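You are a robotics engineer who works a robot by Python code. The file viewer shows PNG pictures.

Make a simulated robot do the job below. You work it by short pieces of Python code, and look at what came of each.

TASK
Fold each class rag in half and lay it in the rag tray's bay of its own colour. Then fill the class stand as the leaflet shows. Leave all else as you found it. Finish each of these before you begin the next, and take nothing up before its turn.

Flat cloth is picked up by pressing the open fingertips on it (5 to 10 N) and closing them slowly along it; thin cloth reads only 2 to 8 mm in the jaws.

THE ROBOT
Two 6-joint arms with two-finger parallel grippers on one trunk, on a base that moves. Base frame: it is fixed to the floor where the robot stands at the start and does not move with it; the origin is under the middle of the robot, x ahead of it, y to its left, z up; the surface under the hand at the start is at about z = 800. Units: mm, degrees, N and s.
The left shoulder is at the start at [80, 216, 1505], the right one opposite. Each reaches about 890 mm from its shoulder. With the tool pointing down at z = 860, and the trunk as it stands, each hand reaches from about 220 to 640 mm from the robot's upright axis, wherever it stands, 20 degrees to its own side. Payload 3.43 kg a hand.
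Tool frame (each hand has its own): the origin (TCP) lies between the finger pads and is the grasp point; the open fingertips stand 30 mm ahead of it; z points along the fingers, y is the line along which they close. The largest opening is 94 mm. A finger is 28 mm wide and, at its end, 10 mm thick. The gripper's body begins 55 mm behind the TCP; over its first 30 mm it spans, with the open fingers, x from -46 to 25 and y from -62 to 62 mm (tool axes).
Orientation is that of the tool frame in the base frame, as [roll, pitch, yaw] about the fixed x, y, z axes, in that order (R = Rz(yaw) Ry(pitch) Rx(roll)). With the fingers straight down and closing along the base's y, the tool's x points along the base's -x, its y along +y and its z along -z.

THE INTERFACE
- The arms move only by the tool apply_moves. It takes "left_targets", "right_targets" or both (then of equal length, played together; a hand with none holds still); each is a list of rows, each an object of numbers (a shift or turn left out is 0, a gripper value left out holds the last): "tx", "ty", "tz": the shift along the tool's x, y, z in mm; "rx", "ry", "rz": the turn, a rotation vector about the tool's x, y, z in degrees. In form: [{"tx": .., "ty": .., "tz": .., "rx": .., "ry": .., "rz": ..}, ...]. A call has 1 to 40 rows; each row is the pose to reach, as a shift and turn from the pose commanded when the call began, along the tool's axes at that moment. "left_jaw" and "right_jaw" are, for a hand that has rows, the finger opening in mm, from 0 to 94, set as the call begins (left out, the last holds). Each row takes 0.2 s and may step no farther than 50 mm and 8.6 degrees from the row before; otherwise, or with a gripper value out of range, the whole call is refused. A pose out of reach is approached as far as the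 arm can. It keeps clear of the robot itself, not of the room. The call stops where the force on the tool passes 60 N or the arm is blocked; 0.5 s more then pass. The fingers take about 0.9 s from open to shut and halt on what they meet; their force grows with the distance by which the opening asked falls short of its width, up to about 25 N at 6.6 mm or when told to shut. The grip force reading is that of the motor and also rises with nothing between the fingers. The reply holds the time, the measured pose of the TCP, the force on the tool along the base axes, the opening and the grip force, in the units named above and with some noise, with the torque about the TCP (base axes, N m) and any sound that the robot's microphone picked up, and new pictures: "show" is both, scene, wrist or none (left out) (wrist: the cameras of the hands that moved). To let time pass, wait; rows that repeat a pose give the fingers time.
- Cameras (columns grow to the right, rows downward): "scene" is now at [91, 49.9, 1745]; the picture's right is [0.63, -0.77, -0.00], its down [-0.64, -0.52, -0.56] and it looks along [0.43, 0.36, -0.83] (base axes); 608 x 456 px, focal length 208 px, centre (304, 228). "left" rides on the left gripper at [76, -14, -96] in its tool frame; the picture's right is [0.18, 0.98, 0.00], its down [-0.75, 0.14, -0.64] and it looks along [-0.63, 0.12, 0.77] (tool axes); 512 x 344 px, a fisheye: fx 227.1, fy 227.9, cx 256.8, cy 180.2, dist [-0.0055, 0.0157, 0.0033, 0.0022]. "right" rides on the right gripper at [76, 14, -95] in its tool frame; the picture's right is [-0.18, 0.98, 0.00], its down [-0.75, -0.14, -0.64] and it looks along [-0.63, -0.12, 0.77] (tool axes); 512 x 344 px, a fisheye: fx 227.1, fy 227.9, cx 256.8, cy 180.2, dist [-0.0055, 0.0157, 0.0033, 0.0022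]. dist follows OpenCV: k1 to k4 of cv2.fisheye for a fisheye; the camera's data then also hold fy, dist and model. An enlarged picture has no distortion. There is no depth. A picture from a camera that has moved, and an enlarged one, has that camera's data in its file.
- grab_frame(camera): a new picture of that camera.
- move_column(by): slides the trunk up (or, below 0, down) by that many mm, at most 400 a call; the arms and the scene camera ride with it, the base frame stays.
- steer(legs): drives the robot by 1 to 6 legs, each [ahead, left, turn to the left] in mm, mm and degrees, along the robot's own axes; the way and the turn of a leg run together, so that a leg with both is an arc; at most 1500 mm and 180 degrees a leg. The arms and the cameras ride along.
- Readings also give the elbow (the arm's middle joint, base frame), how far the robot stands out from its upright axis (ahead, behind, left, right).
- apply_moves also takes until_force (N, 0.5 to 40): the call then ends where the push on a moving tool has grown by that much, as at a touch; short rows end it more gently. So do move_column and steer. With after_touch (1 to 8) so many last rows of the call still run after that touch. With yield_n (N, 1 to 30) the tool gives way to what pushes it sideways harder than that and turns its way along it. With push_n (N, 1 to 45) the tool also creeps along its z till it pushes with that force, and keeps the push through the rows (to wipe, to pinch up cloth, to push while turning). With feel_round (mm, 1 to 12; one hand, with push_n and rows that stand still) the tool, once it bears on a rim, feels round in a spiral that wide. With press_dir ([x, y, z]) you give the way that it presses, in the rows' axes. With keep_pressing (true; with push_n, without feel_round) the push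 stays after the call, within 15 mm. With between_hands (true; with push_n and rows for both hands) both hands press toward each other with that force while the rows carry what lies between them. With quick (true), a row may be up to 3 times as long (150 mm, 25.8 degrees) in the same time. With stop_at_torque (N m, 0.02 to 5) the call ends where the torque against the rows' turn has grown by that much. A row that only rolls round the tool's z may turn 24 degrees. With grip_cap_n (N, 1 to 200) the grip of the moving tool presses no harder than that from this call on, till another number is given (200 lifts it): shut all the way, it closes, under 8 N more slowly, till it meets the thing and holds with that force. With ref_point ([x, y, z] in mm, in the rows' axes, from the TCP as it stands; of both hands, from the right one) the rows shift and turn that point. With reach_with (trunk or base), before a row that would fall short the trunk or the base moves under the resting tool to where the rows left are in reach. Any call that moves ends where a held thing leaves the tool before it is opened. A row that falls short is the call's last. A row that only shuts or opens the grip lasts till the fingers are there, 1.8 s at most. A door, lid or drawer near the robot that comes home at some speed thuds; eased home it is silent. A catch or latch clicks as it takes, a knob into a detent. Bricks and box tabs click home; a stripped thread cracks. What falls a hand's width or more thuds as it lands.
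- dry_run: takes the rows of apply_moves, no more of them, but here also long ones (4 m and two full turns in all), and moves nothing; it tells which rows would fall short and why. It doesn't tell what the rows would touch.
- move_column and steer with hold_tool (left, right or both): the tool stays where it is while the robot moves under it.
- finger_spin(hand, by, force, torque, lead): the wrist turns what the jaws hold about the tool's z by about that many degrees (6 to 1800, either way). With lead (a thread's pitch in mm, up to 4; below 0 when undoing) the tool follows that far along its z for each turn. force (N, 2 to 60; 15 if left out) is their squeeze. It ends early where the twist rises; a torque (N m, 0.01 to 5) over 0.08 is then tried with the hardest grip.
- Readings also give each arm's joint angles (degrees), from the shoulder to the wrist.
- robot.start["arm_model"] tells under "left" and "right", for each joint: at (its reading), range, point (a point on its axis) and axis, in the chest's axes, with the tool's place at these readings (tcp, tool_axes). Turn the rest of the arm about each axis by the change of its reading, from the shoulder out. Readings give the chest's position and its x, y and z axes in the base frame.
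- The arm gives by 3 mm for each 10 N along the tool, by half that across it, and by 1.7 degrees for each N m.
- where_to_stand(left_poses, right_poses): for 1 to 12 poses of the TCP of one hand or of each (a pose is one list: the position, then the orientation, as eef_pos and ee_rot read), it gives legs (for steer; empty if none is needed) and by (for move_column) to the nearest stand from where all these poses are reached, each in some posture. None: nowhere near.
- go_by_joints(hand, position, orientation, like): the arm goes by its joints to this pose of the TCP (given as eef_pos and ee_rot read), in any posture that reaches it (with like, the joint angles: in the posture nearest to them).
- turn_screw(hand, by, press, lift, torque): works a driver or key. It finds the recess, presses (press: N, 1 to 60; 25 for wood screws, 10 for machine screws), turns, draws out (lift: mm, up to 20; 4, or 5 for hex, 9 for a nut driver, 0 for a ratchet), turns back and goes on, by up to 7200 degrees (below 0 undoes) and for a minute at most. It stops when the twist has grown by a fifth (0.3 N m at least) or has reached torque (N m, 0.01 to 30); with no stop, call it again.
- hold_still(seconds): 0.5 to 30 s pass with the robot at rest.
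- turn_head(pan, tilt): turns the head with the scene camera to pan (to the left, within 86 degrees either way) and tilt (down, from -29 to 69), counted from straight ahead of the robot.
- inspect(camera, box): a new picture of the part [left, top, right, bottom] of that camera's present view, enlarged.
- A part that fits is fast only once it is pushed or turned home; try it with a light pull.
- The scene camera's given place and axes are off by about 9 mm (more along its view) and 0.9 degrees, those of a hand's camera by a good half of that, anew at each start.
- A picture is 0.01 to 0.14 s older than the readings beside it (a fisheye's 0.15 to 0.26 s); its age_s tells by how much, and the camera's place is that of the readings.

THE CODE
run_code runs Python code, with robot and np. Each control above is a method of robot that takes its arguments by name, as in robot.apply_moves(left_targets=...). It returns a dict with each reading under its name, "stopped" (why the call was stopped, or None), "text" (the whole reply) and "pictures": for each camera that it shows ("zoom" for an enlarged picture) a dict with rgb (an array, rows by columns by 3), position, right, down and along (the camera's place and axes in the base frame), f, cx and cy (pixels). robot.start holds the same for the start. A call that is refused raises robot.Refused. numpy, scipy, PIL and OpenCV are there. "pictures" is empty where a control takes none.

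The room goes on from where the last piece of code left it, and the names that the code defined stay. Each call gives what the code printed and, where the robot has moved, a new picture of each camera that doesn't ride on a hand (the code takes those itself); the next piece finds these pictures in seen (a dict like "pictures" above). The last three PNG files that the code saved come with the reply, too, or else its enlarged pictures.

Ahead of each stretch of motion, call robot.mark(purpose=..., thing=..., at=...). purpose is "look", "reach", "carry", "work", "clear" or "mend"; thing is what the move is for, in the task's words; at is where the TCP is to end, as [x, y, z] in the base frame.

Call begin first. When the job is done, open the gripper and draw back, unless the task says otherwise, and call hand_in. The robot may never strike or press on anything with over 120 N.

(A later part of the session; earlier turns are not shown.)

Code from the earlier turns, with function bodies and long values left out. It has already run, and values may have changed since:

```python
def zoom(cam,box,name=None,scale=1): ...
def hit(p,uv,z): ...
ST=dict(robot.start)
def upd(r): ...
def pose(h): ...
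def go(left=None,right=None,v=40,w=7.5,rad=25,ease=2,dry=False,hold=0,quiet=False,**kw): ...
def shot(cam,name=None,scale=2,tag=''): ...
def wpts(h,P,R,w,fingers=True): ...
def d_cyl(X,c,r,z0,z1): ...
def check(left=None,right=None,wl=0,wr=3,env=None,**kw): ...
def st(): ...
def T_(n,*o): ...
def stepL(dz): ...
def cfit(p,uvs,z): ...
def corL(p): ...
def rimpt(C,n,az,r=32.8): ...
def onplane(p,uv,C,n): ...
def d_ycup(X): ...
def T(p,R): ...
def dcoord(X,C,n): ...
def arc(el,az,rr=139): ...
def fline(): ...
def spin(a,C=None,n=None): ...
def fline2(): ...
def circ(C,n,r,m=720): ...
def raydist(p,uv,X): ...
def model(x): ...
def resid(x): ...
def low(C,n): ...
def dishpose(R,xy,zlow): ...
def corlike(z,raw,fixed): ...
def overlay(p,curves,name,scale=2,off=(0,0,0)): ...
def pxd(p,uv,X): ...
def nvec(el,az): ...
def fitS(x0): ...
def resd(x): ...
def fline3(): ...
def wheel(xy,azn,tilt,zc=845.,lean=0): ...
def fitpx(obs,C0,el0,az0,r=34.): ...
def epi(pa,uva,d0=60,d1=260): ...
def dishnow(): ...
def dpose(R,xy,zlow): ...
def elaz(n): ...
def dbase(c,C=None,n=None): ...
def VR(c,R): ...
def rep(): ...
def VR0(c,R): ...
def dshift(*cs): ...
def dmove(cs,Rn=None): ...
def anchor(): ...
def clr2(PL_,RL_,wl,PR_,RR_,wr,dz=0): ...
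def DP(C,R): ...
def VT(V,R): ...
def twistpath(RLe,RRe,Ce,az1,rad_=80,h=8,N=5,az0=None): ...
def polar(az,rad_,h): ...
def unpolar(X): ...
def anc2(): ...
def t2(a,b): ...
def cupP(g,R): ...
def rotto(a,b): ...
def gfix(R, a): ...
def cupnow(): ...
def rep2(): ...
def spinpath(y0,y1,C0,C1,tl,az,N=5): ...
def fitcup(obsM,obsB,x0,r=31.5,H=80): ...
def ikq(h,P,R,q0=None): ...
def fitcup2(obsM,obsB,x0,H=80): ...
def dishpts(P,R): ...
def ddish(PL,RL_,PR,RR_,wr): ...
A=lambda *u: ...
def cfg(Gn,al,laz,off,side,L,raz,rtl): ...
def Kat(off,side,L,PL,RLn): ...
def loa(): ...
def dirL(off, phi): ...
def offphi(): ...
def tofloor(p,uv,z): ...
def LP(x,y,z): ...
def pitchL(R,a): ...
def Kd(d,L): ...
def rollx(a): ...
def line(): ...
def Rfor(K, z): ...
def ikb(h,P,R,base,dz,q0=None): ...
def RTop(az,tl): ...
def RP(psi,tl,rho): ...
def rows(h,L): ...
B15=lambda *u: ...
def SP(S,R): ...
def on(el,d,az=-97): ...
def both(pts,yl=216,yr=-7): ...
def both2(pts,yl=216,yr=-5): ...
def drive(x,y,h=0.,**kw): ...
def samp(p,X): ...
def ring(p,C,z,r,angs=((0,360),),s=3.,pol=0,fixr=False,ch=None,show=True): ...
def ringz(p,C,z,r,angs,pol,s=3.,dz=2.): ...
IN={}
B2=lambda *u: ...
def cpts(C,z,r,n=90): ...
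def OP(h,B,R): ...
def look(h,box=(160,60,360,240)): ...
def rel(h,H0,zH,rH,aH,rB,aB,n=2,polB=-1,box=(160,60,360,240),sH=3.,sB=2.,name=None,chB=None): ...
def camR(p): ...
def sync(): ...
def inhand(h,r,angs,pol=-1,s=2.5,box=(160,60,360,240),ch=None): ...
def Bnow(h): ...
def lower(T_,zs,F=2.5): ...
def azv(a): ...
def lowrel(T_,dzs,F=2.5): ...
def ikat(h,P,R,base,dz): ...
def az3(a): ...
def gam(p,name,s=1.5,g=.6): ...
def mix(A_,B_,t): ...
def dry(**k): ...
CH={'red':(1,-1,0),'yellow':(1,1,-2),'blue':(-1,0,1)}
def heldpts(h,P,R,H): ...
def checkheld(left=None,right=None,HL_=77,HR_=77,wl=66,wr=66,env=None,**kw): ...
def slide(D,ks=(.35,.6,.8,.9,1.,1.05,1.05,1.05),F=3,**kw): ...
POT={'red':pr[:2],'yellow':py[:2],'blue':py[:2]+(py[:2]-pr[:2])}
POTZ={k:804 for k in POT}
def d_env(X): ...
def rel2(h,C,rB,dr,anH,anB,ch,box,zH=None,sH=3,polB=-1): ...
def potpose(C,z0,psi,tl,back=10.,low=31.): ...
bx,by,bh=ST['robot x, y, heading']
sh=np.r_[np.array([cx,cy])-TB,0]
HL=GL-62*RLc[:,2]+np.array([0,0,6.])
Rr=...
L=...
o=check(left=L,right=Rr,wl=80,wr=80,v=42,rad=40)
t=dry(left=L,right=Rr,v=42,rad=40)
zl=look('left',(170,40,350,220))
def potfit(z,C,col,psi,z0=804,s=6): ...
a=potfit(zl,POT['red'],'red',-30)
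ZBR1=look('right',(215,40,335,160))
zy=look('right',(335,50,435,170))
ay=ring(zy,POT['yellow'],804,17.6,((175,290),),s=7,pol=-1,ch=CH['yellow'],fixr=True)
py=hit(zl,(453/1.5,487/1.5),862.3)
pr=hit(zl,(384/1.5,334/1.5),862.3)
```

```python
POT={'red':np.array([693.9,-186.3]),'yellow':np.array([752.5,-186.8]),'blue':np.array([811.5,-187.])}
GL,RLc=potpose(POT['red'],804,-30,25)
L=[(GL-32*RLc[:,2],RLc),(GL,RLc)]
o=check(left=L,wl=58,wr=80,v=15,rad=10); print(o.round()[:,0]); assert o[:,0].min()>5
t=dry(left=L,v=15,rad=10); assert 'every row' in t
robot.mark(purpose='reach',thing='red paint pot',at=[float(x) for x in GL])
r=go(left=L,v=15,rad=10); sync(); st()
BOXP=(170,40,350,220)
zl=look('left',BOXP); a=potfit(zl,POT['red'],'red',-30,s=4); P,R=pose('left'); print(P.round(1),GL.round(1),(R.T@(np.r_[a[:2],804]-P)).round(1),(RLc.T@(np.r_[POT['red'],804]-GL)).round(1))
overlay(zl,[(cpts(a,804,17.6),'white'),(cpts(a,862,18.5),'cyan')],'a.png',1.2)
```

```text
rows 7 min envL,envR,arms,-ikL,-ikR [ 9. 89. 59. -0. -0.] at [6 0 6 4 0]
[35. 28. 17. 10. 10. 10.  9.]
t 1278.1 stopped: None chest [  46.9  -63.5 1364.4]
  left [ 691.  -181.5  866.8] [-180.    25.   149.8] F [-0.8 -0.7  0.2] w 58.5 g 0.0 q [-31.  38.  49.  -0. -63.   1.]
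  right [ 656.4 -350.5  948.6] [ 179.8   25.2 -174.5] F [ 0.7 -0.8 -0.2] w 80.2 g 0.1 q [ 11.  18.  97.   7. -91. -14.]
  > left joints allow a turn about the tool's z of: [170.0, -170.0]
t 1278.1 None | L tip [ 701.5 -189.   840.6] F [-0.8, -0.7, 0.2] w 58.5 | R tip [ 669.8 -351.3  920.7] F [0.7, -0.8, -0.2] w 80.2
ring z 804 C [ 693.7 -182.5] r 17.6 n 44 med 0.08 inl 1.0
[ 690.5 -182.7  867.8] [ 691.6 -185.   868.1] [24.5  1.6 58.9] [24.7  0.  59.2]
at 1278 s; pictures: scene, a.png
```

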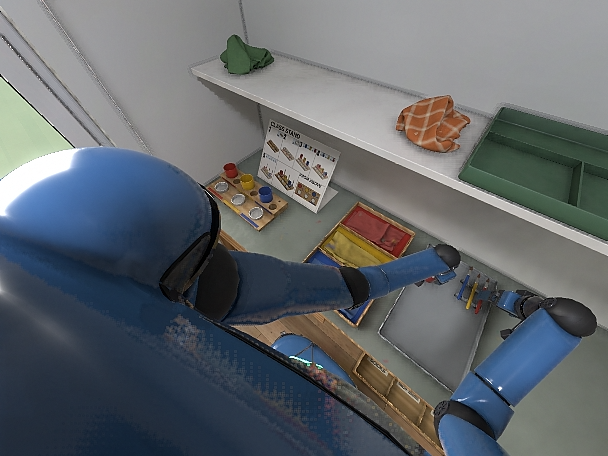

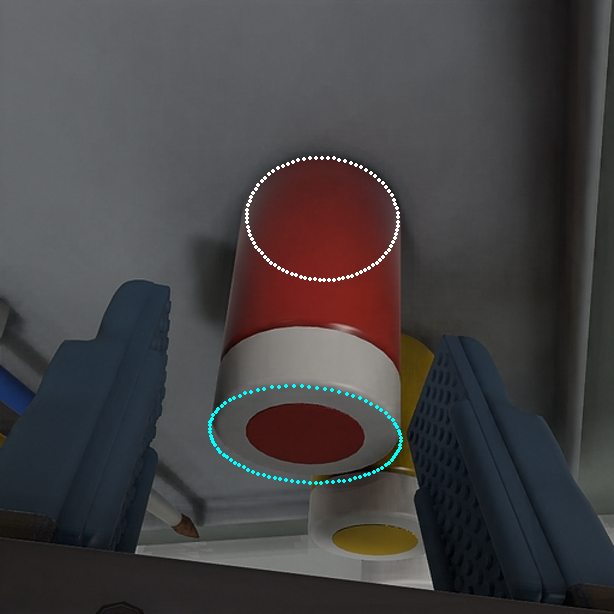

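```python
r=upd(robot.apply_moves(left_targets=[{}],left_jaw=0,grip_cap_n=12)); sync(); st()
h='left'; z=look(h,BOXP); P,R=pose(h); a=potfit(z,a,'red',-30,s=3)
IN[h]=(R.T@(np.r_[a[:2],804]-P),R.T@np.array([0,0,1.]),19); print(IN[h])
overlay(z,[(cpts(a,804,17.6),'white'),(cpts(a,862,18.5),'cyan')],'a.png',1.2)
B=Bnow(h); POT['red']=np.array([9999,9999.]); POT['yellow']=np.array([755,-187.5])
GR,RRc=potpose(POT['yellow'],804,5,25); HR=GR-62*RRc[:,2]+np.array([0,0,6.])
L=[OP(h,B+[-3,2,30],RLc),OP(h,[660,-140,868],RP(-22,25,0)),OP(h,[600,40,868],RP(20,25,0)),OP(h,[540,200,865],RP(58,25,0)),OP(h,[495,315,862],RP(88,25,0))]
A0=pose('right'); A1=(HR+np.array([-25,-40,14.]),RRc)
Rr=[A0,A0,mix(A0,A1,.45),A1,(HR,RRc)]
o=check(left=L,right=Rr,wl=38,wr=58,v=40,rad=35); print(o.round()[:,:3].T)
o2=checkheld(left=L,right=Rr,HL_=58,HR_=0,wl=38,wr=58,v=40,rad=35); print(o2[:,0].round())
print(dry(left=L,right=Rr,v=40,rad=35))
```

```text
t 1280.1 None | L tip [ 701.9 -189.9  840.9] F [-0.3, 0.0, -0.2] w 36.9 | R tip [ 670.  -351.2  920.7] F [-0.3, -0.3, -0.5] w 80.2
ring z 804 C [ 693.9 -184.6] r 17.6 n 44 med 0.12 inl 0.98
(array([24.2,  0.5, 59.5]), array([-0.4,  0. , -0.9]), 19)
rows 19 min envL,envR,arms,-ikL,-ikR [16. 41. 71. -0. -0.] at [ 0 18  0 16  3]
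[[ 16.  33.  69.  81.  73.  73.  73.  73.  73.  72.  72.  71.  71.  70.  69.  69.  76.  87.  89.]
 [ 89.  89.  89.  89.  88.  88.  88.  87.  87.  83.  75.  68.  63.  59.  54.  48.  44.  41.  41.]
 [ 71.  74.  90. 110. 130. 151. 173. 192. 209. 224. 235. 247. 260. 274. 290. 307. 311. 311. 311.]]
held: envL,envR,L-Rhand,R-Lhand [ 12. 999. 123. 999.] [0 0 0 0]
[12. 33. 55. 61. 44. 42. 42. 42. 42. 41. 41. 40. 40. 39. 38. 37. 43. 55. 58.]
every row is in reach
at 1280 s; pictures: scene, a.png
```

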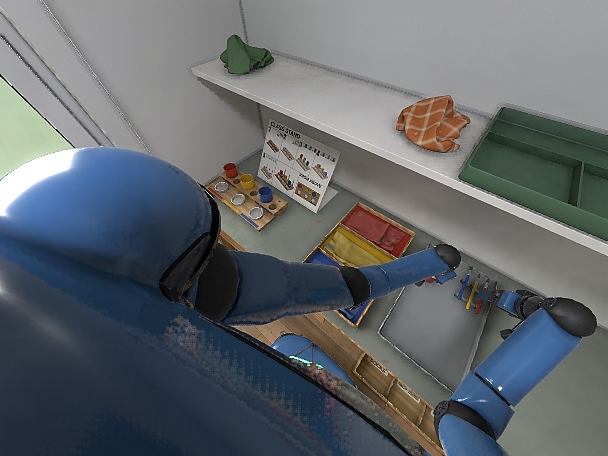

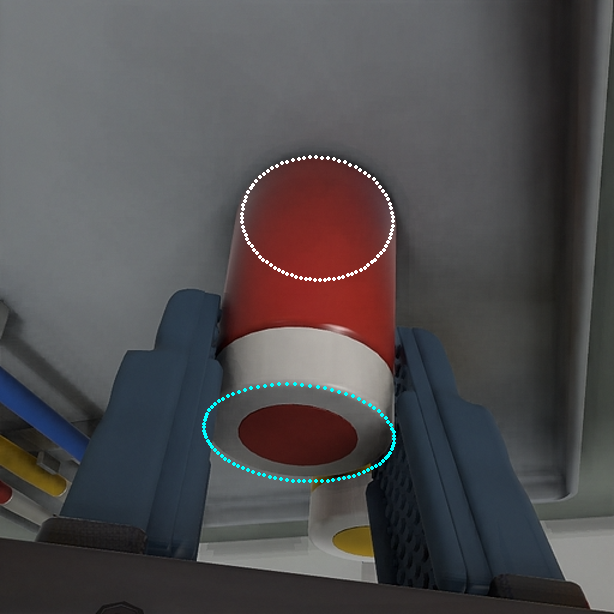

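```python
robot.mark(purpose='carry',thing='red paint pot',at=[float(x) for x in L[-1][0]])
go(left=L,right=Rr,v=40,rad=35,right_jaw=58); sync(); st()
zr=look('right',BOXP); a=potfit(zr,POT['yellow'],'yellow',5,s=7)
overlay(zr,[(cpts(a,804,17.6),'white'),(cpts(a,862,18.5),'cyan')],'a.png',1.2)
z=look('left',BOXP); B=Bnow('left'); c=potfit(z,B,'red',88,z0=B[2],s=2); print(B)
overlay(z,[(cpts(B,B[2],17.6),'white'),(cpts(B,B[2]+58,18.5),'cyan')],'b.png',1.2)
ZBR2=look('right',(100,60,260,220))
```

```text
t 1284.4 stopped: None chest [  46.8  -63.3 1364.4]
  left [494.4 311.1 924.5] [179.9  24.9 -91.8] F [ 0.6 -0.7  0.8] w 36.9 g 12.4 q [  11.    5.  110.  -26. -108.   67.]
  right [ 725.4 -188.   930.7] [ 179.6   25.  -175. ] F [-0.5 -0.7 -0.3] w 58.0 g 0.1 q [ -9.  28.  79.  -2. -82.   4.]
  > left joints allow a turn about the tool's z of: [240.0, -100.0]
  > right joints allow a turn about the tool's z of: [160.0, -170.0]
t 1284.4 None | L tip [495.3 325.9 897.7] F [0.6, -0.7, 0.8] w 36.9 | R tip [ 736.9 -188.2  903.6] F [-0.5, -0.7, -0.3] w 58.0
ring z 804 C [ 758.  -184.2] r 17.6 n 44 med 0.1 inl 0.93
ring z 860.7606581137383 C [494.5 316.4] r 17.6 n 44 med 0.09 inl 0.95
[494.5 316.4 860.8]
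at 1284 s; pictures: scene, a.png, b.png
```

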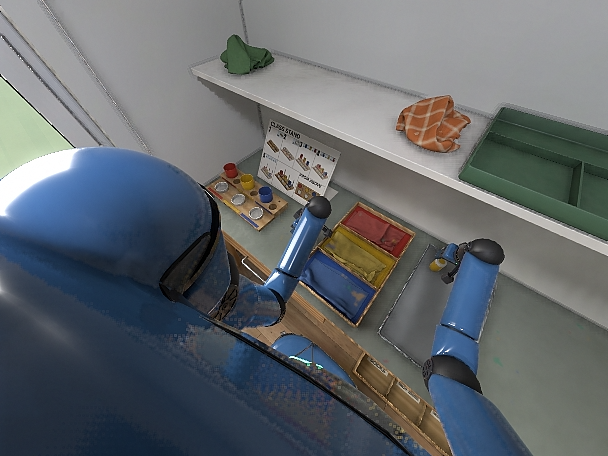

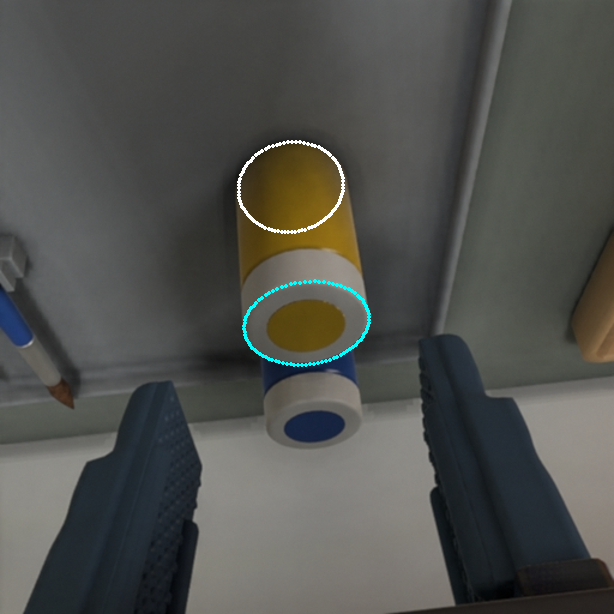

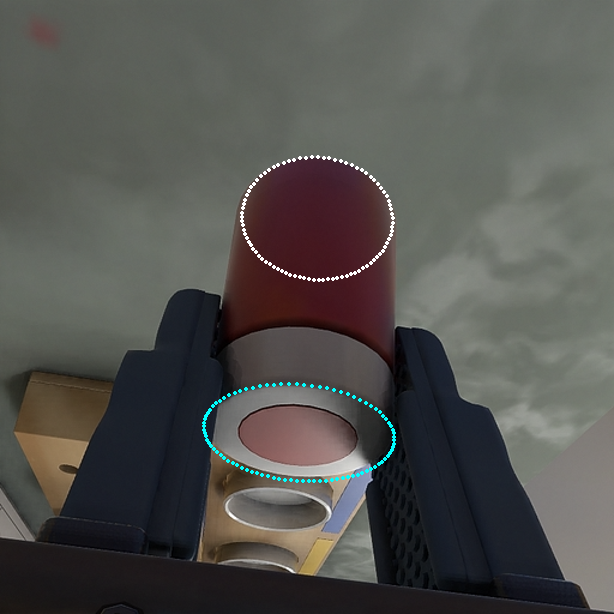

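```python
POT['yellow']=np.array([757.5,-184.5]); POT['blue']=np.array([816.5,-185.])
GR,RRc=potpose(POT['yellow'],804,5,25)
Rr=[(GR-32*RRc[:,2],RRc),(GR,RRc)]
o=check(right=Rr,wl=38,wr=58,v=15,rad=10); print(o.round()[:,1]); assert o[:,1].min()>5
t=dry(right=Rr,v=15,rad=10); assert 'every row' in t
robot.mark(purpose='reach',thing='yellow paint pot',at=[float(x) for x in GR])
r=go(right=Rr,v=15,rad=10); sync(); st()
zr=look('right',BOXP); a=potfit(zr,POT['yellow'],'yellow',5,s=4); P,R=pose('right'); b=R.T@(np.r_[a[:2],804]-P); print(P.round(1),GR.round(1),b.round(1))
if abs(b[1])<3 and abs(b[0]-24.7)<3:
    r=upd(robot.apply_moves(right_targets=[{}],right_jaw=0,grip_cap_n=12)); sync(); st()
    h='right'; zr=look(h,BOXP); P,R=pose(h); a=potfit(zr,a,'yellow',5,s=3)
    IN[h]=(R.T@(np.r_[a[:2],804]-P),R.T@np.array([0,0,1.]),19); print(IN[h])
overlay(zr,[(cpts(a,804,17.6),'white'),(cpts(a,862,18.5),'cyan')],'a.png',1.2)
```

```text
rows 7 min envL,envR,arms,-ikL,-ikR [ 88.  10. 311.  -0.  -0.] at [0 6 4 0 4]
[38. 30. 18. 11. 10. 10. 10.]
t 1286.1 stopped: None chest [  46.9  -63.3 1364.4]
  left [494.7 311.1 924.6] [-180.    24.8  -91.8] F [ 1.3 -0.2 -0.1] w 36.9 g 12.1 q [  11.    5.  110.  -25. -108.   67.]
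  right [ 756.  -184.7  866.2] [-179.9   25.2 -174.8] F [ 0.6  0.1 -0.1] w 58.0 g 0.1 q [ -9.  33.  58.  -2. -66.   4.]
  > right joints allow a turn about the tool's z of: [160.0, -170.0]
t 1286.1 None | L tip [495.6 325.9 897.7] F [1.3, -0.2, -0.1] w 36.9 | R tip [ 768.2 -184.8  839.5] F [0.6, 0.1, -0.1] w 58.0
ring z 804 C [ 757.8 -184.2] r 17.6 n 44 med 0.1 inl 1.0
[ 755.5 -185.8  866.7] [ 754.8 -184.7  868.1] [24.5  1.6 57.8]
t 1287.9 None | L tip [495.4 325.9 897.8] F [-0.7, 0.2, -0.6] w 36.9 | R tip [ 768.  -184.3  839.6] F [-0.3, -0.9, 1.5] w 37.4
ring z 804 C [ 758.6 -184.9] r 17.6 n 44 med 0.1 inl 1.0
(array([23.6,  0.3, 58.3]), array([-0.4, -0. , -0.9]), 19)
at 1288 s; pictures: scene, a.png
```

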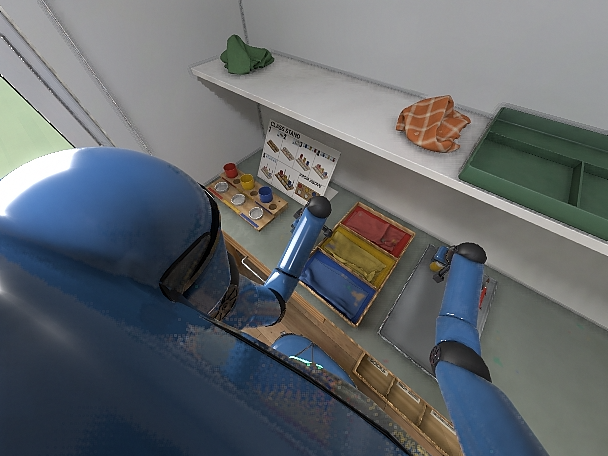

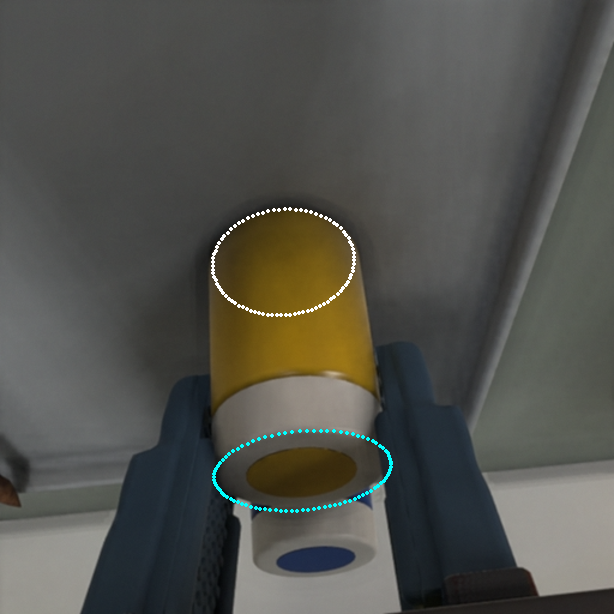

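```python
h='right'; B=Bnow(h); POT['yellow']=np.array([9999,9999.])
Rr=[OP(h,B+[-4,0,30],RRc),OP(h,[700,-160,866],RP(14,25,0)),OP(h,[580,-40,866],RP(45,25,0)),OP(h,[495,50,862],RP(70,25,0))]
o=check(right=Rr,wl=38,wr=38,v=40,rad=35); print(o.round()[:,1:3].T)
o2=checkheld(right=Rr,HL_=58,HR_=58,wl=38,wr=38,v=40,rad=35); assert o[:,:3].min()>12 and o2.min()>8
t=dry(right=Rr,v=40,rad=35); print(t); assert 'every row' in t
robot.mark(purpose='carry',thing='yellow paint pot',at=[float(x) for x in Rr[-1][0]])
go(right=Rr,v=40,rad=35); sync(); print(Bnow('left'),Bnow('right'))
bx,by,bh=ST['robot x, y, heading']
robot.mark(purpose='carry',thing='red and yellow paint pots',at=[495.,795.,925.])
drive(bx-3,by+483,bh); sync(); st(); print(Bnow('left'),Bnow('right'))
shot('left','a.png',2); shot('right','b.png',2)
```

```text
rows 12 min envL,envR,arms,-ikL,-ikR [ 88.  22. 110.  -0.  -0.] at [ 0  0 11  0  2]
[[ 22.  34.  65.  91.  79.  71.  70.  69.  68.  67.  66.  66.]
 [311. 310. 308. 296. 263. 228. 197. 172. 153. 134. 118. 110.]]
held: envL,envR,L-Rhand,R-Lhand [ 57.  12. 218. 130.] [ 0  0 11 11]
every row is in reach
t 1291.0 stopped: None chest [  46.8  -63.2 1364.4]
  left [494.6 311.2 924.6] [-180.    24.8  -91.8] F [-0.3 -0.7 -1. ] w 36.9 g 12.1 q [  11.    5.  110.  -25. -108.   67.]
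  right [493.9  46.9 927.1] [ 179.8   24.7 -110.2] F [ 0.   0.4 -0.7] w 37.4 g 11.3 q [-36.  12. 102.  14. -93. -31.]
  > right joints allow a turn about the tool's z of: [200.0, -140.0]
[494.7 316.4 860.8] [493.6  50.  863.1]
base [42.3, 429.2, 0.1] chest [43.4, 430.8, 1365.7] stopped None t 1294.6 stands out [497.0, 376.0, 400.0, 351.0]
t 1294.6 None | L tip [489.5 820.  897.8] F [-0.8, -0.7, -1.5] w 36.9 | R tip [493.4 552.  899.2] F [-1.1, -0.6, -1.3] w 37.4
[488.7 810.5 860.9] [489.7 543.2 863.6]
at 1295 s; pictures: scene, a.png, b.png
```

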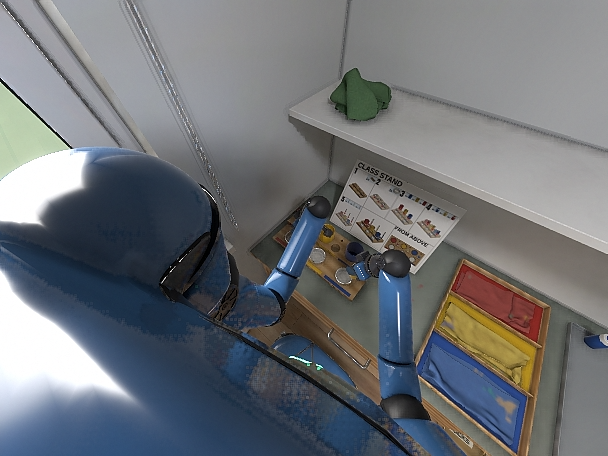

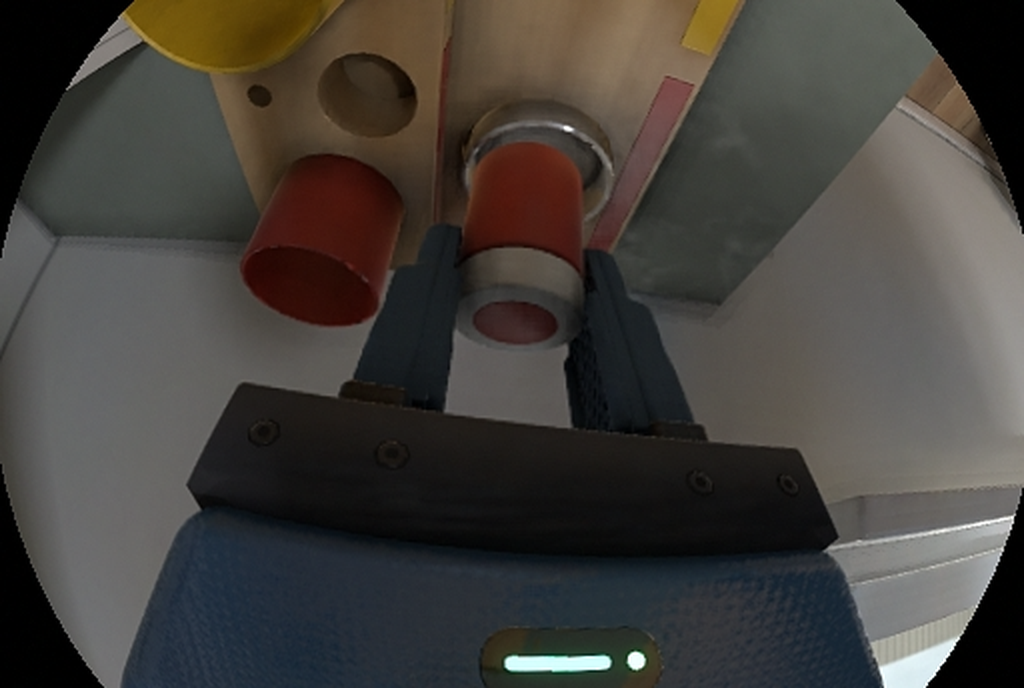

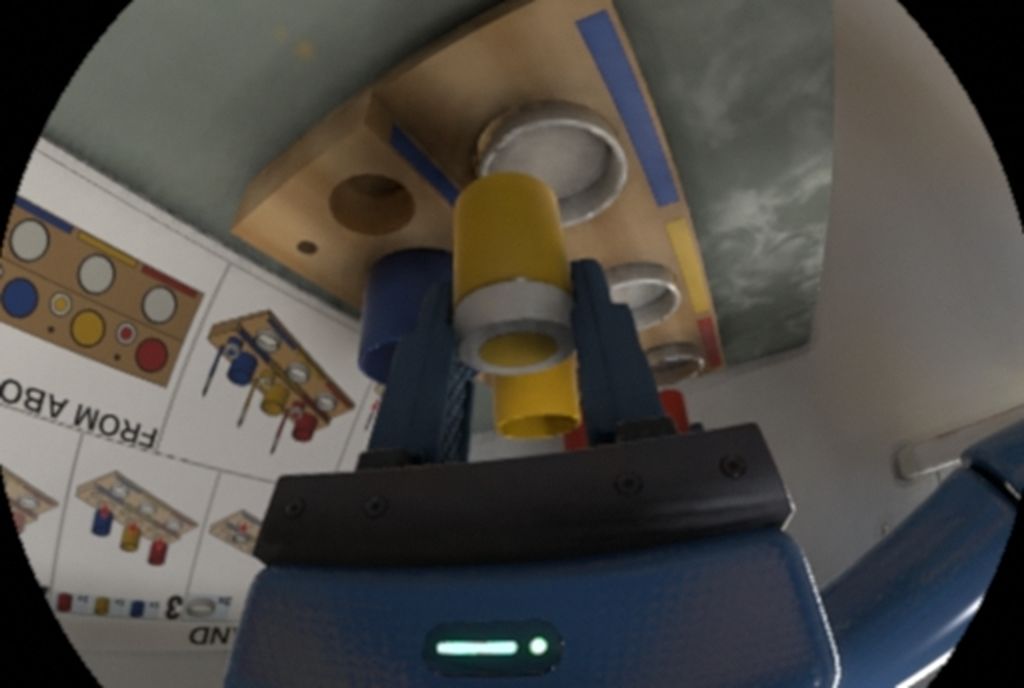

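```python
z=look('left',(110,10,230,170))
for zz in (832,834,836): a=ring(z,[556,801],zz,20,s=6,pol=1)
a=ring(z,[556,801],833.5,20,s=6,pol=1); b=ring(z,a[:2]+[46,-1],833.5,5.5,s=4,pol=1)
c=ring(z,[576,865],884,31.6,((0,170),),s=5,pol=-1,ch=CH['red'],fixr=True)
overlay(z,[(cpts(a,833.5,a[2]),'cyan'),(cpts(b,833.5,b[2]),'cyan'),(cpts(c,884,31.6),'white')],'a.png',1.5)
print(pose('left')[0])
```

```text
ring z 832 C [554.2 801.7] r 20.23 n 120 med 0.1 inl 1.0
ring z 834 C [553.5 800.4] r 19.96 n 120 med 0.1 inl 1.0
ring z 836 C [552.7 799.1] r 19.68 n 120 med 0.1 inl 1.0
ring z 833.5 C [553.7 800.7] r 20.02 n 120 med 0.1 inl 1.0
ring z 833.5 C [600.1 800. ] r 5.58 n 120 med 0.0 inl 1.0
ring z 884 C [573.8 863.9] r 31.6 n 57 med 0.13 inl 0.91
[489.1 807.4 925. ]
at 1295 s; pictures: a.png
```

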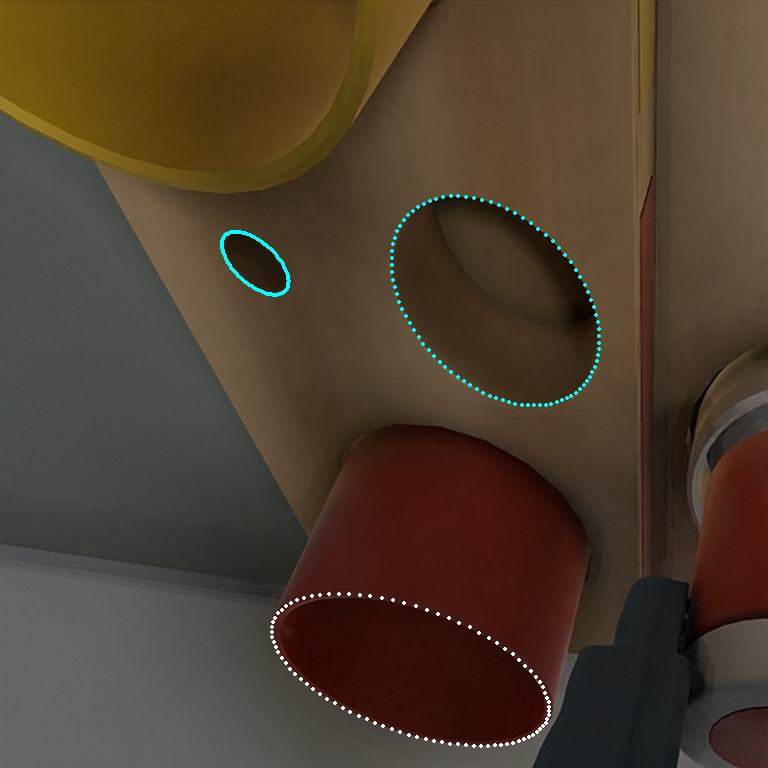

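```python
CRed=np.array([573.8,863.9]); CYel=np.array([572.3,728.8]); CBl=np.array([571,594.])
h='left'; RLp=RP(88,25,0); Hr=np.array([553.7,800.7])
L=[OP(h,[520,802,860],RLp),OP(h,[550,800.7,856],RLp),OP(h,np.r_[Hr,848],RLp)]
o=check(left=L,wl=38,wr=38,v=18,rad=12); print(o.round()[:,[0,2]].T)
o2=checkheld(left=L,HL_=58,HR_=58,wl=38,wr=38,v=18,rad=12); assert o[:,:3].min()>8 and o2.min()>8
X=wpts(h,*OP(h,np.r_[Hr,807],RLp),46); print([round(d_cyl(X,c,32.5,800,885),1) for c in (CYel,CRed)],X[:,2].min())
t=dry(left=L+[OP(h,np.r_[Hr,805],RLp)],v=18,rad=12); print(t); assert 'every row' in t
robot.mark(purpose='carry',thing='red paint pot',at=[float(x) for x in L[-1][0]])
go(left=L,v=18,rad=12); sync(); print(Bnow(h))
z=look(h,(190,20,330,160)); overlay(z,[(cpts(Hr,833.5,20),'cyan'),(cpts(Bnow(h),Bnow(h)[2],17.6),'white')],'a.png',1.5)
```

```text
rows 6 min envL,envR,arms,-ikL,-ikR [ 11.  35. 102.  -0.  -0.] at [5 0 5 5 0]
[[ 33.  28.  22.  18.  14.  11.]
 [109. 108. 109. 105. 103. 102.]]
held: envL,envR,L-Rhand,R-Lhand [ 14.  33. 216. 124.] [5 0 2 2]
[np.float64(11.4), np.float64(9.6)] 838.0115589667994
every row is in reach
t 1296.0 stopped: None chest [  42.   432.5 1363.7]
  left [552.7 797.7 911.8] [179.8  24.9 -92.2] F [-0.1 -0.1 -0.7] w 36.9 g 12.0 q [   8.   14.   96.  -25. -104.   72.]
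  right [488.7 544.3 926.9] [ 179.9   24.7 -110.1] F [-0.4 -0.1  0.2] w 37.4 g 11.6 q [-36.  12. 102.  14. -93. -31.]
  > left joints allow a turn about the tool's z of: [240.0, -100.0]
[552.9 800.5 848. ]
at 1296 s; pictures: scene, a.png
```

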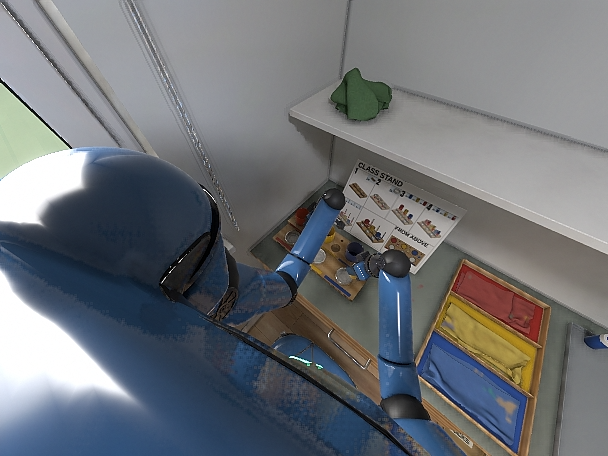

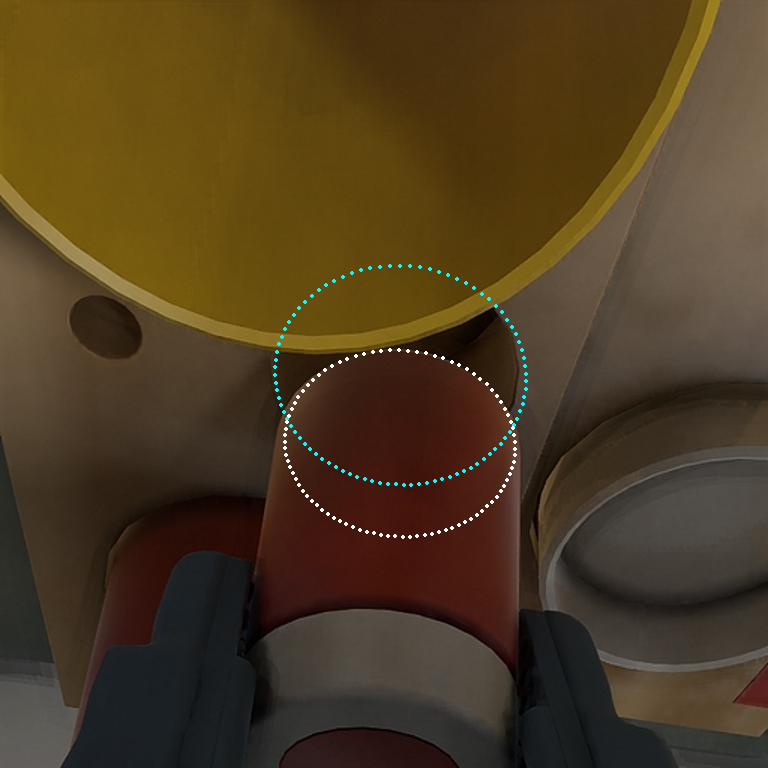

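```python
b=ring(z,Hr+[46.4,-.7],833.5,5.55,s=3,pol=1,fixr=True)
a=ring(z,b[:2]-[46.4,-.7],833.5,20,((165,215),(-22,15)),s=2,pol=1,fixr=True)
P,R=z['tool']; B=P+R@IN['left'][0]; print(b[:2]-[46.4,-.7]-B[:2],a[:2]-B[:2])
overlay(z,[(cpts(a,833.5,20),'cyan'),(cpts(b,833.5,5.55),'cyan')],'a.png',1.5)
```

```text
ring z 833.5 C [600.  798.7] r 5.55 n 120 med 0.15 inl 0.92
ring z 833.5 C [555.1 799.7] r 20 n 26 med 0.12 inl 0.77
[ 0.6 -1.1] [ 2.1 -0.8]
at 1296 s; pictures: a.png
```

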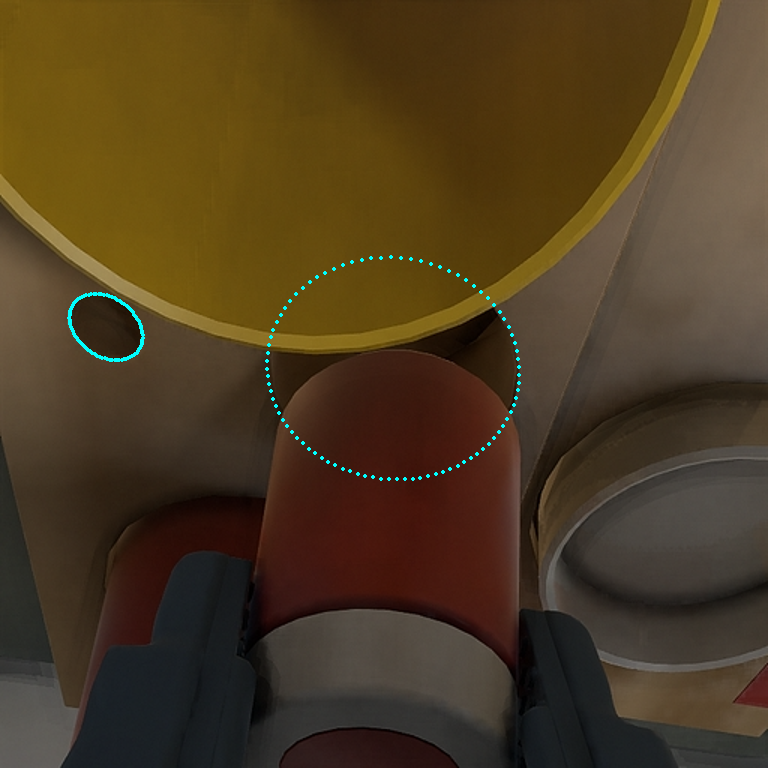

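```python
robot.mark(purpose='carry',thing='red paint pot',at=[555.,798.,871.])
lower({'left':(1.6,0.2)},[843,838,833,828,823,817,811,806,803],F=2.5)
gam(zoom('left',[170,30,350,210]),'a.png',1.5,.7)
```

```text
stopped in row 8 (left hand): the force on the tool changed by as much as was asked; the commanded pose now lies on the row's line, as far along as the tool got [('left', array([553.9, 800.5, 814. ]), [-0.9, -0.6, -0.3])]
at 1298 s; pictures: scene, a.png
```

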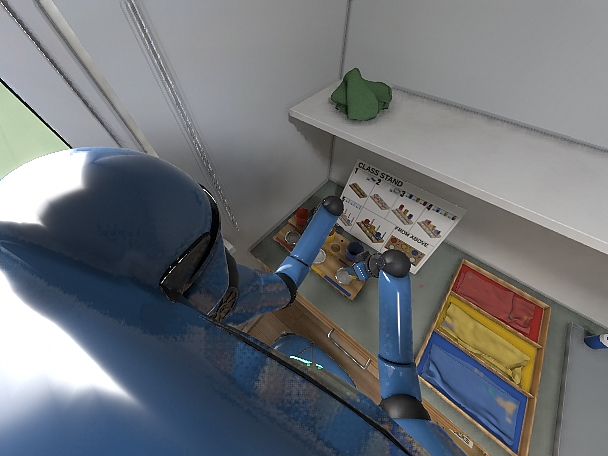

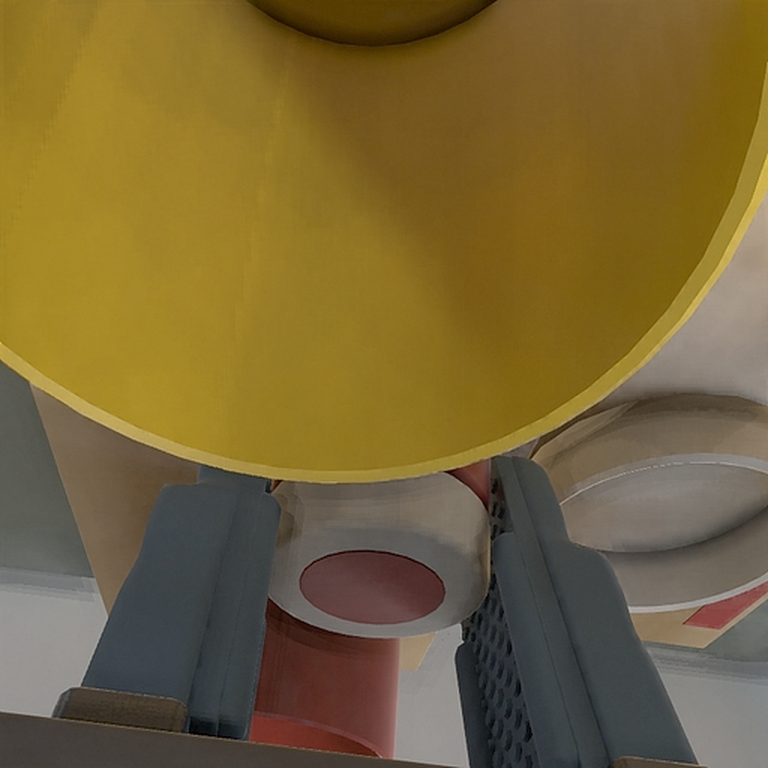

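```python
zr=look('right',(150,65,230,145)); a=ring(zr,[552,530],833.5,20,s=7,pol=1)
ov=[(cpts(a,833.5,a[2]),'cyan'),(cpts(a,813.5,a[2]),'red'),(cpts(a,807.5,a[2]),'yellow')]
q=dict(zr); q['rgb']=(255*(np.array(zr['rgb'])/255.)**.6).astype(np.uint8); overlay(q,ov,'a.png',1.5)
zoom('scene',[270,180,380,290],'b.png',1.5)
X=wpts('left',*pose('left'),37); print([round(d_cyl(X,c,32.5,800,885),1) for c in (CYel,CRed)],X[:,2].min())
```

```text
ring z 833.5 C [549.1 535.4] r 19.62 n 120 med 0.1 inl 1.0
[np.float64(14.4), np.float64(9.3)] 844.9555649841344
at 1298 s; pictures: a.png, b.png
```

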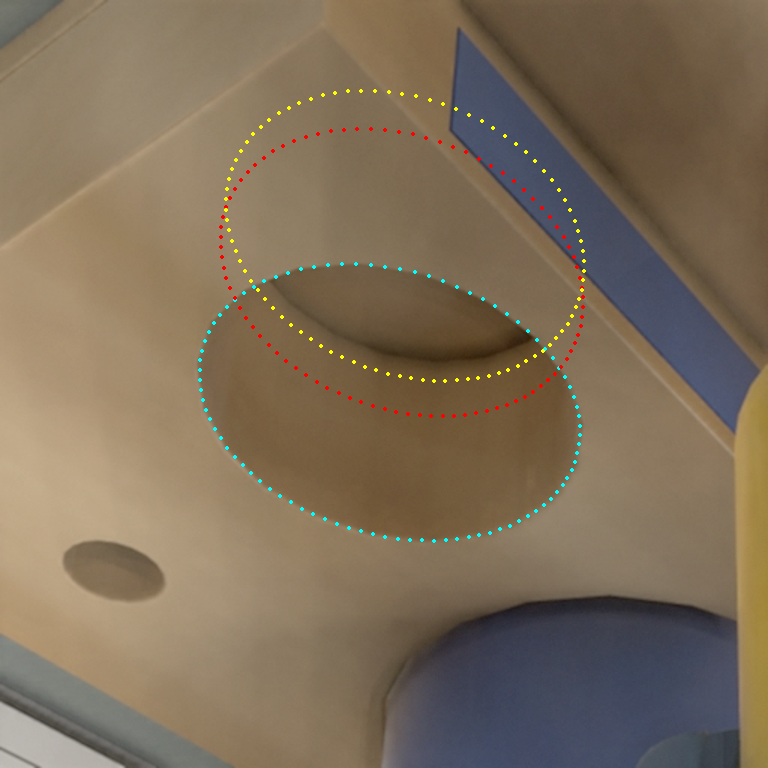

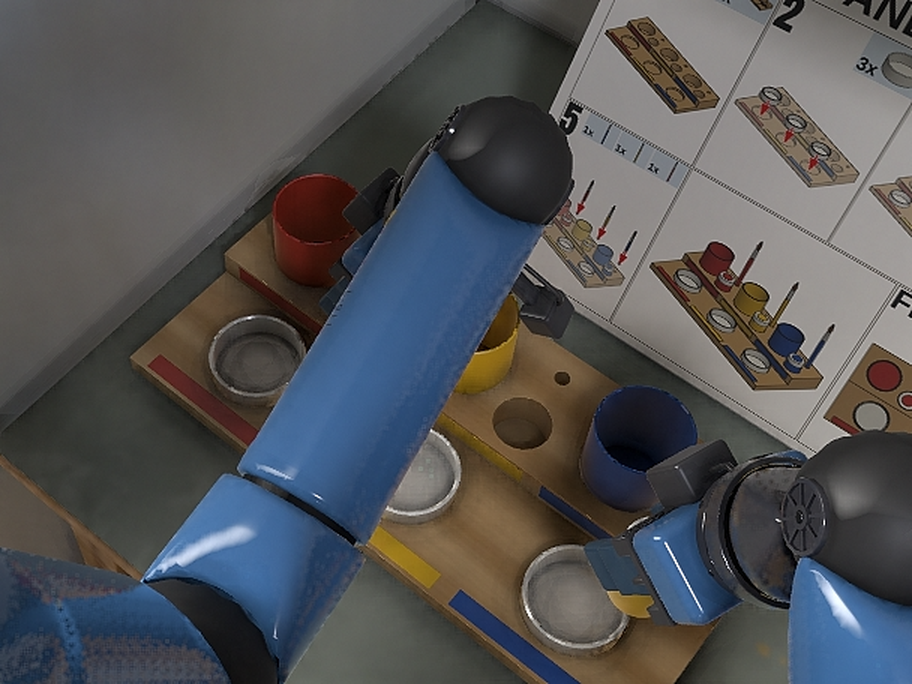

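```python
slide({'left':(0,0)},ks=(1,)*7,F=3.5); print(ST.get('left_mean force'))
gam(zoom('left',[170,60,350,240]),'a.png',1.5,.7)
```

```text
None [('left', array([554.2, 801.3, 808.8]), [-0.8, 0.0, 0.0], [0.01, 0.01, -0.03])]
[-1.44, -0.85, -0.45]
at 1300 s; pictures: scene, a.png
```

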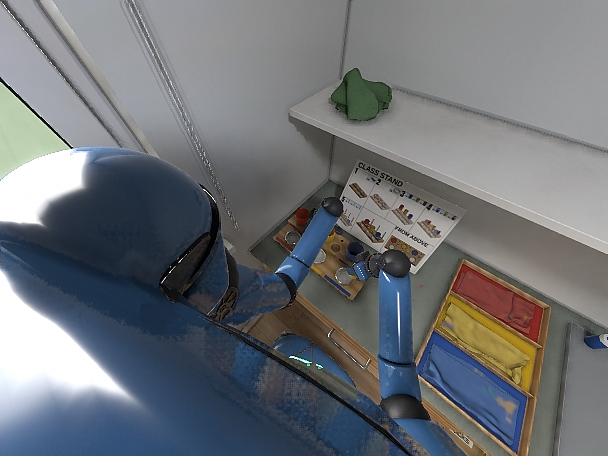

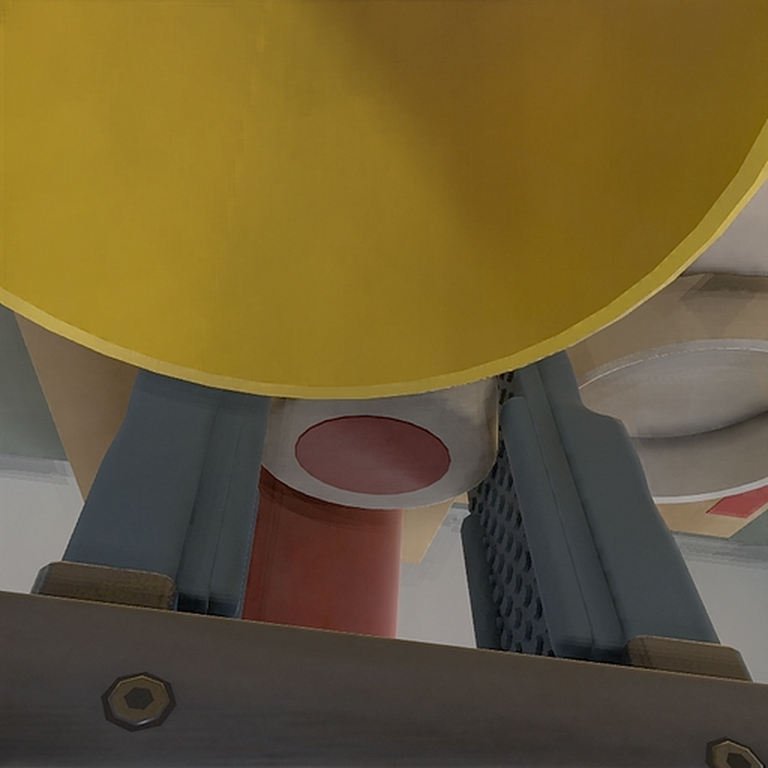

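```python
lowrel({'left':(-0.7,-0.3)},[-2,-4,-6,-8],F=3); sync(); print(Bnow('left'),ST['left_ft_torque'])
```

```text
stopped in row 2 (left hand): the force on the tool changed by as much as was asked; the commanded pose now lies on the row's line, as far along as the tool got [('left', array([554. , 800.9, 806.1]), [-0.8, 0.2, -0.8])]
[555.7 801.4 806.5] [-0.03, 0.03, 0.03]
at 1301 s; pictures: scene
```

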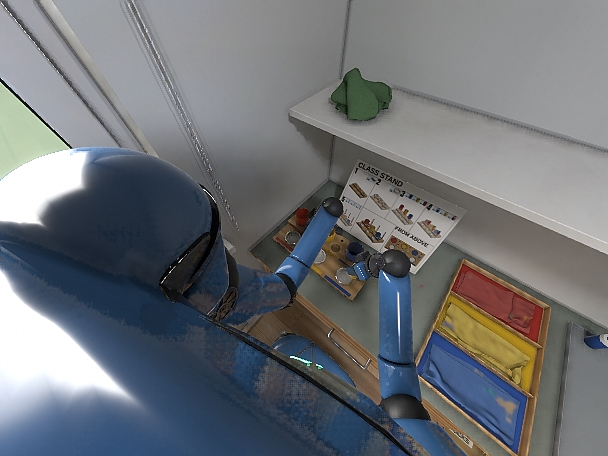

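```python
POT['red']=np.array([554.5,801.]); POTZ['red']=806
PL,RL_=pose('left'); RRp=RP(90,25,0); h='right'; A0=pose('right')
L=[(PL+np.array([0,-2,30.]),RL_),(PL+np.array([-6,-2,70.]),RL_),(np.array([490,835,975.]),RP(55,25,0)),(np.array([445,855,975.]),RP(25,28,0))]
A1=OP(h,[492,665,860],RRp)
Rr=[A0,mix(A0,A1,.05),mix(A0,A1,.5),A1]
o=check(left=L,right=Rr,wl=46,wr=38,v=30,rad=25); print(o.round()[:,:3].T)
o2=checkheld(left=L,right=Rr,HL_=0,HR_=58,wl=46,wr=38,v=30,rad=25)
t=dry(left=L,right=Rr,v=30,rad=25); print(t)
```

```text
rows 13 min envL,envR,arms,-ikL,-ikR [ 2. 22. 86. -0. -0.] at [0 7 5 5 2]
[[  2.   4.  24.  38.  45.  52.  61.  69.  64.  55.  45.  40.  37.]
 [ 34.  34.  32.  28.  25.  23.  22.  22.  24.  31.  37.  41.  38.]
 [ 91.  95.  99. 100.  93.  86.  87.  96. 107. 114. 109. 108. 108.]]
held: envL,envR,L-Rhand,R-Lhand [999.  29. 999. 116.] [ 0 12  0  0]
every row is in reach
at 1301 s; pictures: scene
```

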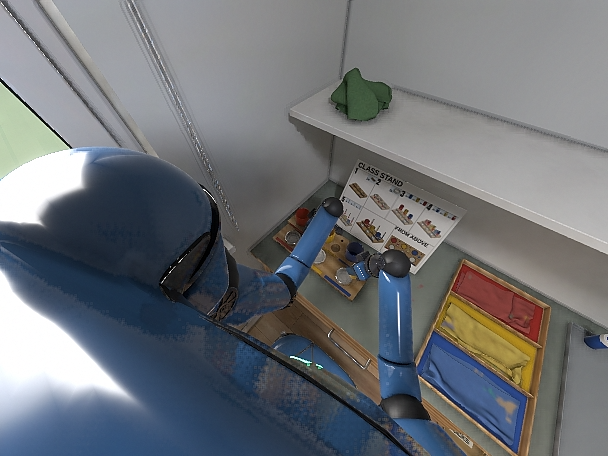

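```python
robot.mark(purpose='clear',thing='red paint pot',at=[445.,855.,975.])
upd(robot.apply_moves(left_targets=[{}],left_jaw=50)); st()
robot.mark(purpose='carry',thing='yellow paint pot',at=[float(x) for x in A1[0]])
go(left=L,right=Rr,v=30,rad=25); sync(); st(); print(Bnow('right'))
shot('left','a.png',2); shot('right','b.png',2)
```

```text
t 1301.5 None | L tip [554.9 810.8 843.9] F [0.1, -0.7, 1.3] w 49.9 | R tip [492.8 555.9 899.7] F [-0.3, 0.3, -0.4] w 37.4
t 1304.6 stopped: None chest [  41.6  432.3 1363.7]
  left [444.7 854.4 974. ] [-179.9   28.4 -154.9] F [ 0.1  0.1 -0.1] w 50.0 g 0.1 q [ 35.  -5. 130.   5. -98.  -8.]
  right [492.2 661.3 922.1] [-180.    25.1  -90.1] F [-0.6 -0.9 -0.6] w 37.4 g 10.9 q [-44.  27.  78.  18. -88. -44.]
  > left joints allow a turn about the tool's z of: [160.0, -180.0]
  > right joints allow a turn about the tool's z of: [210.0, -120.0]
t 1304.6 None | L tip [457.7 862.3 948.8] F [0.1, 0.1, -0.1] w 50.0 | R tip [491.7 673.7 894.1] F [-0.6, -0.9, -0.6] w 37.4
[491.3 664.2 858.5]
at 1305 s; pictures: scene, a.png, b.png
```

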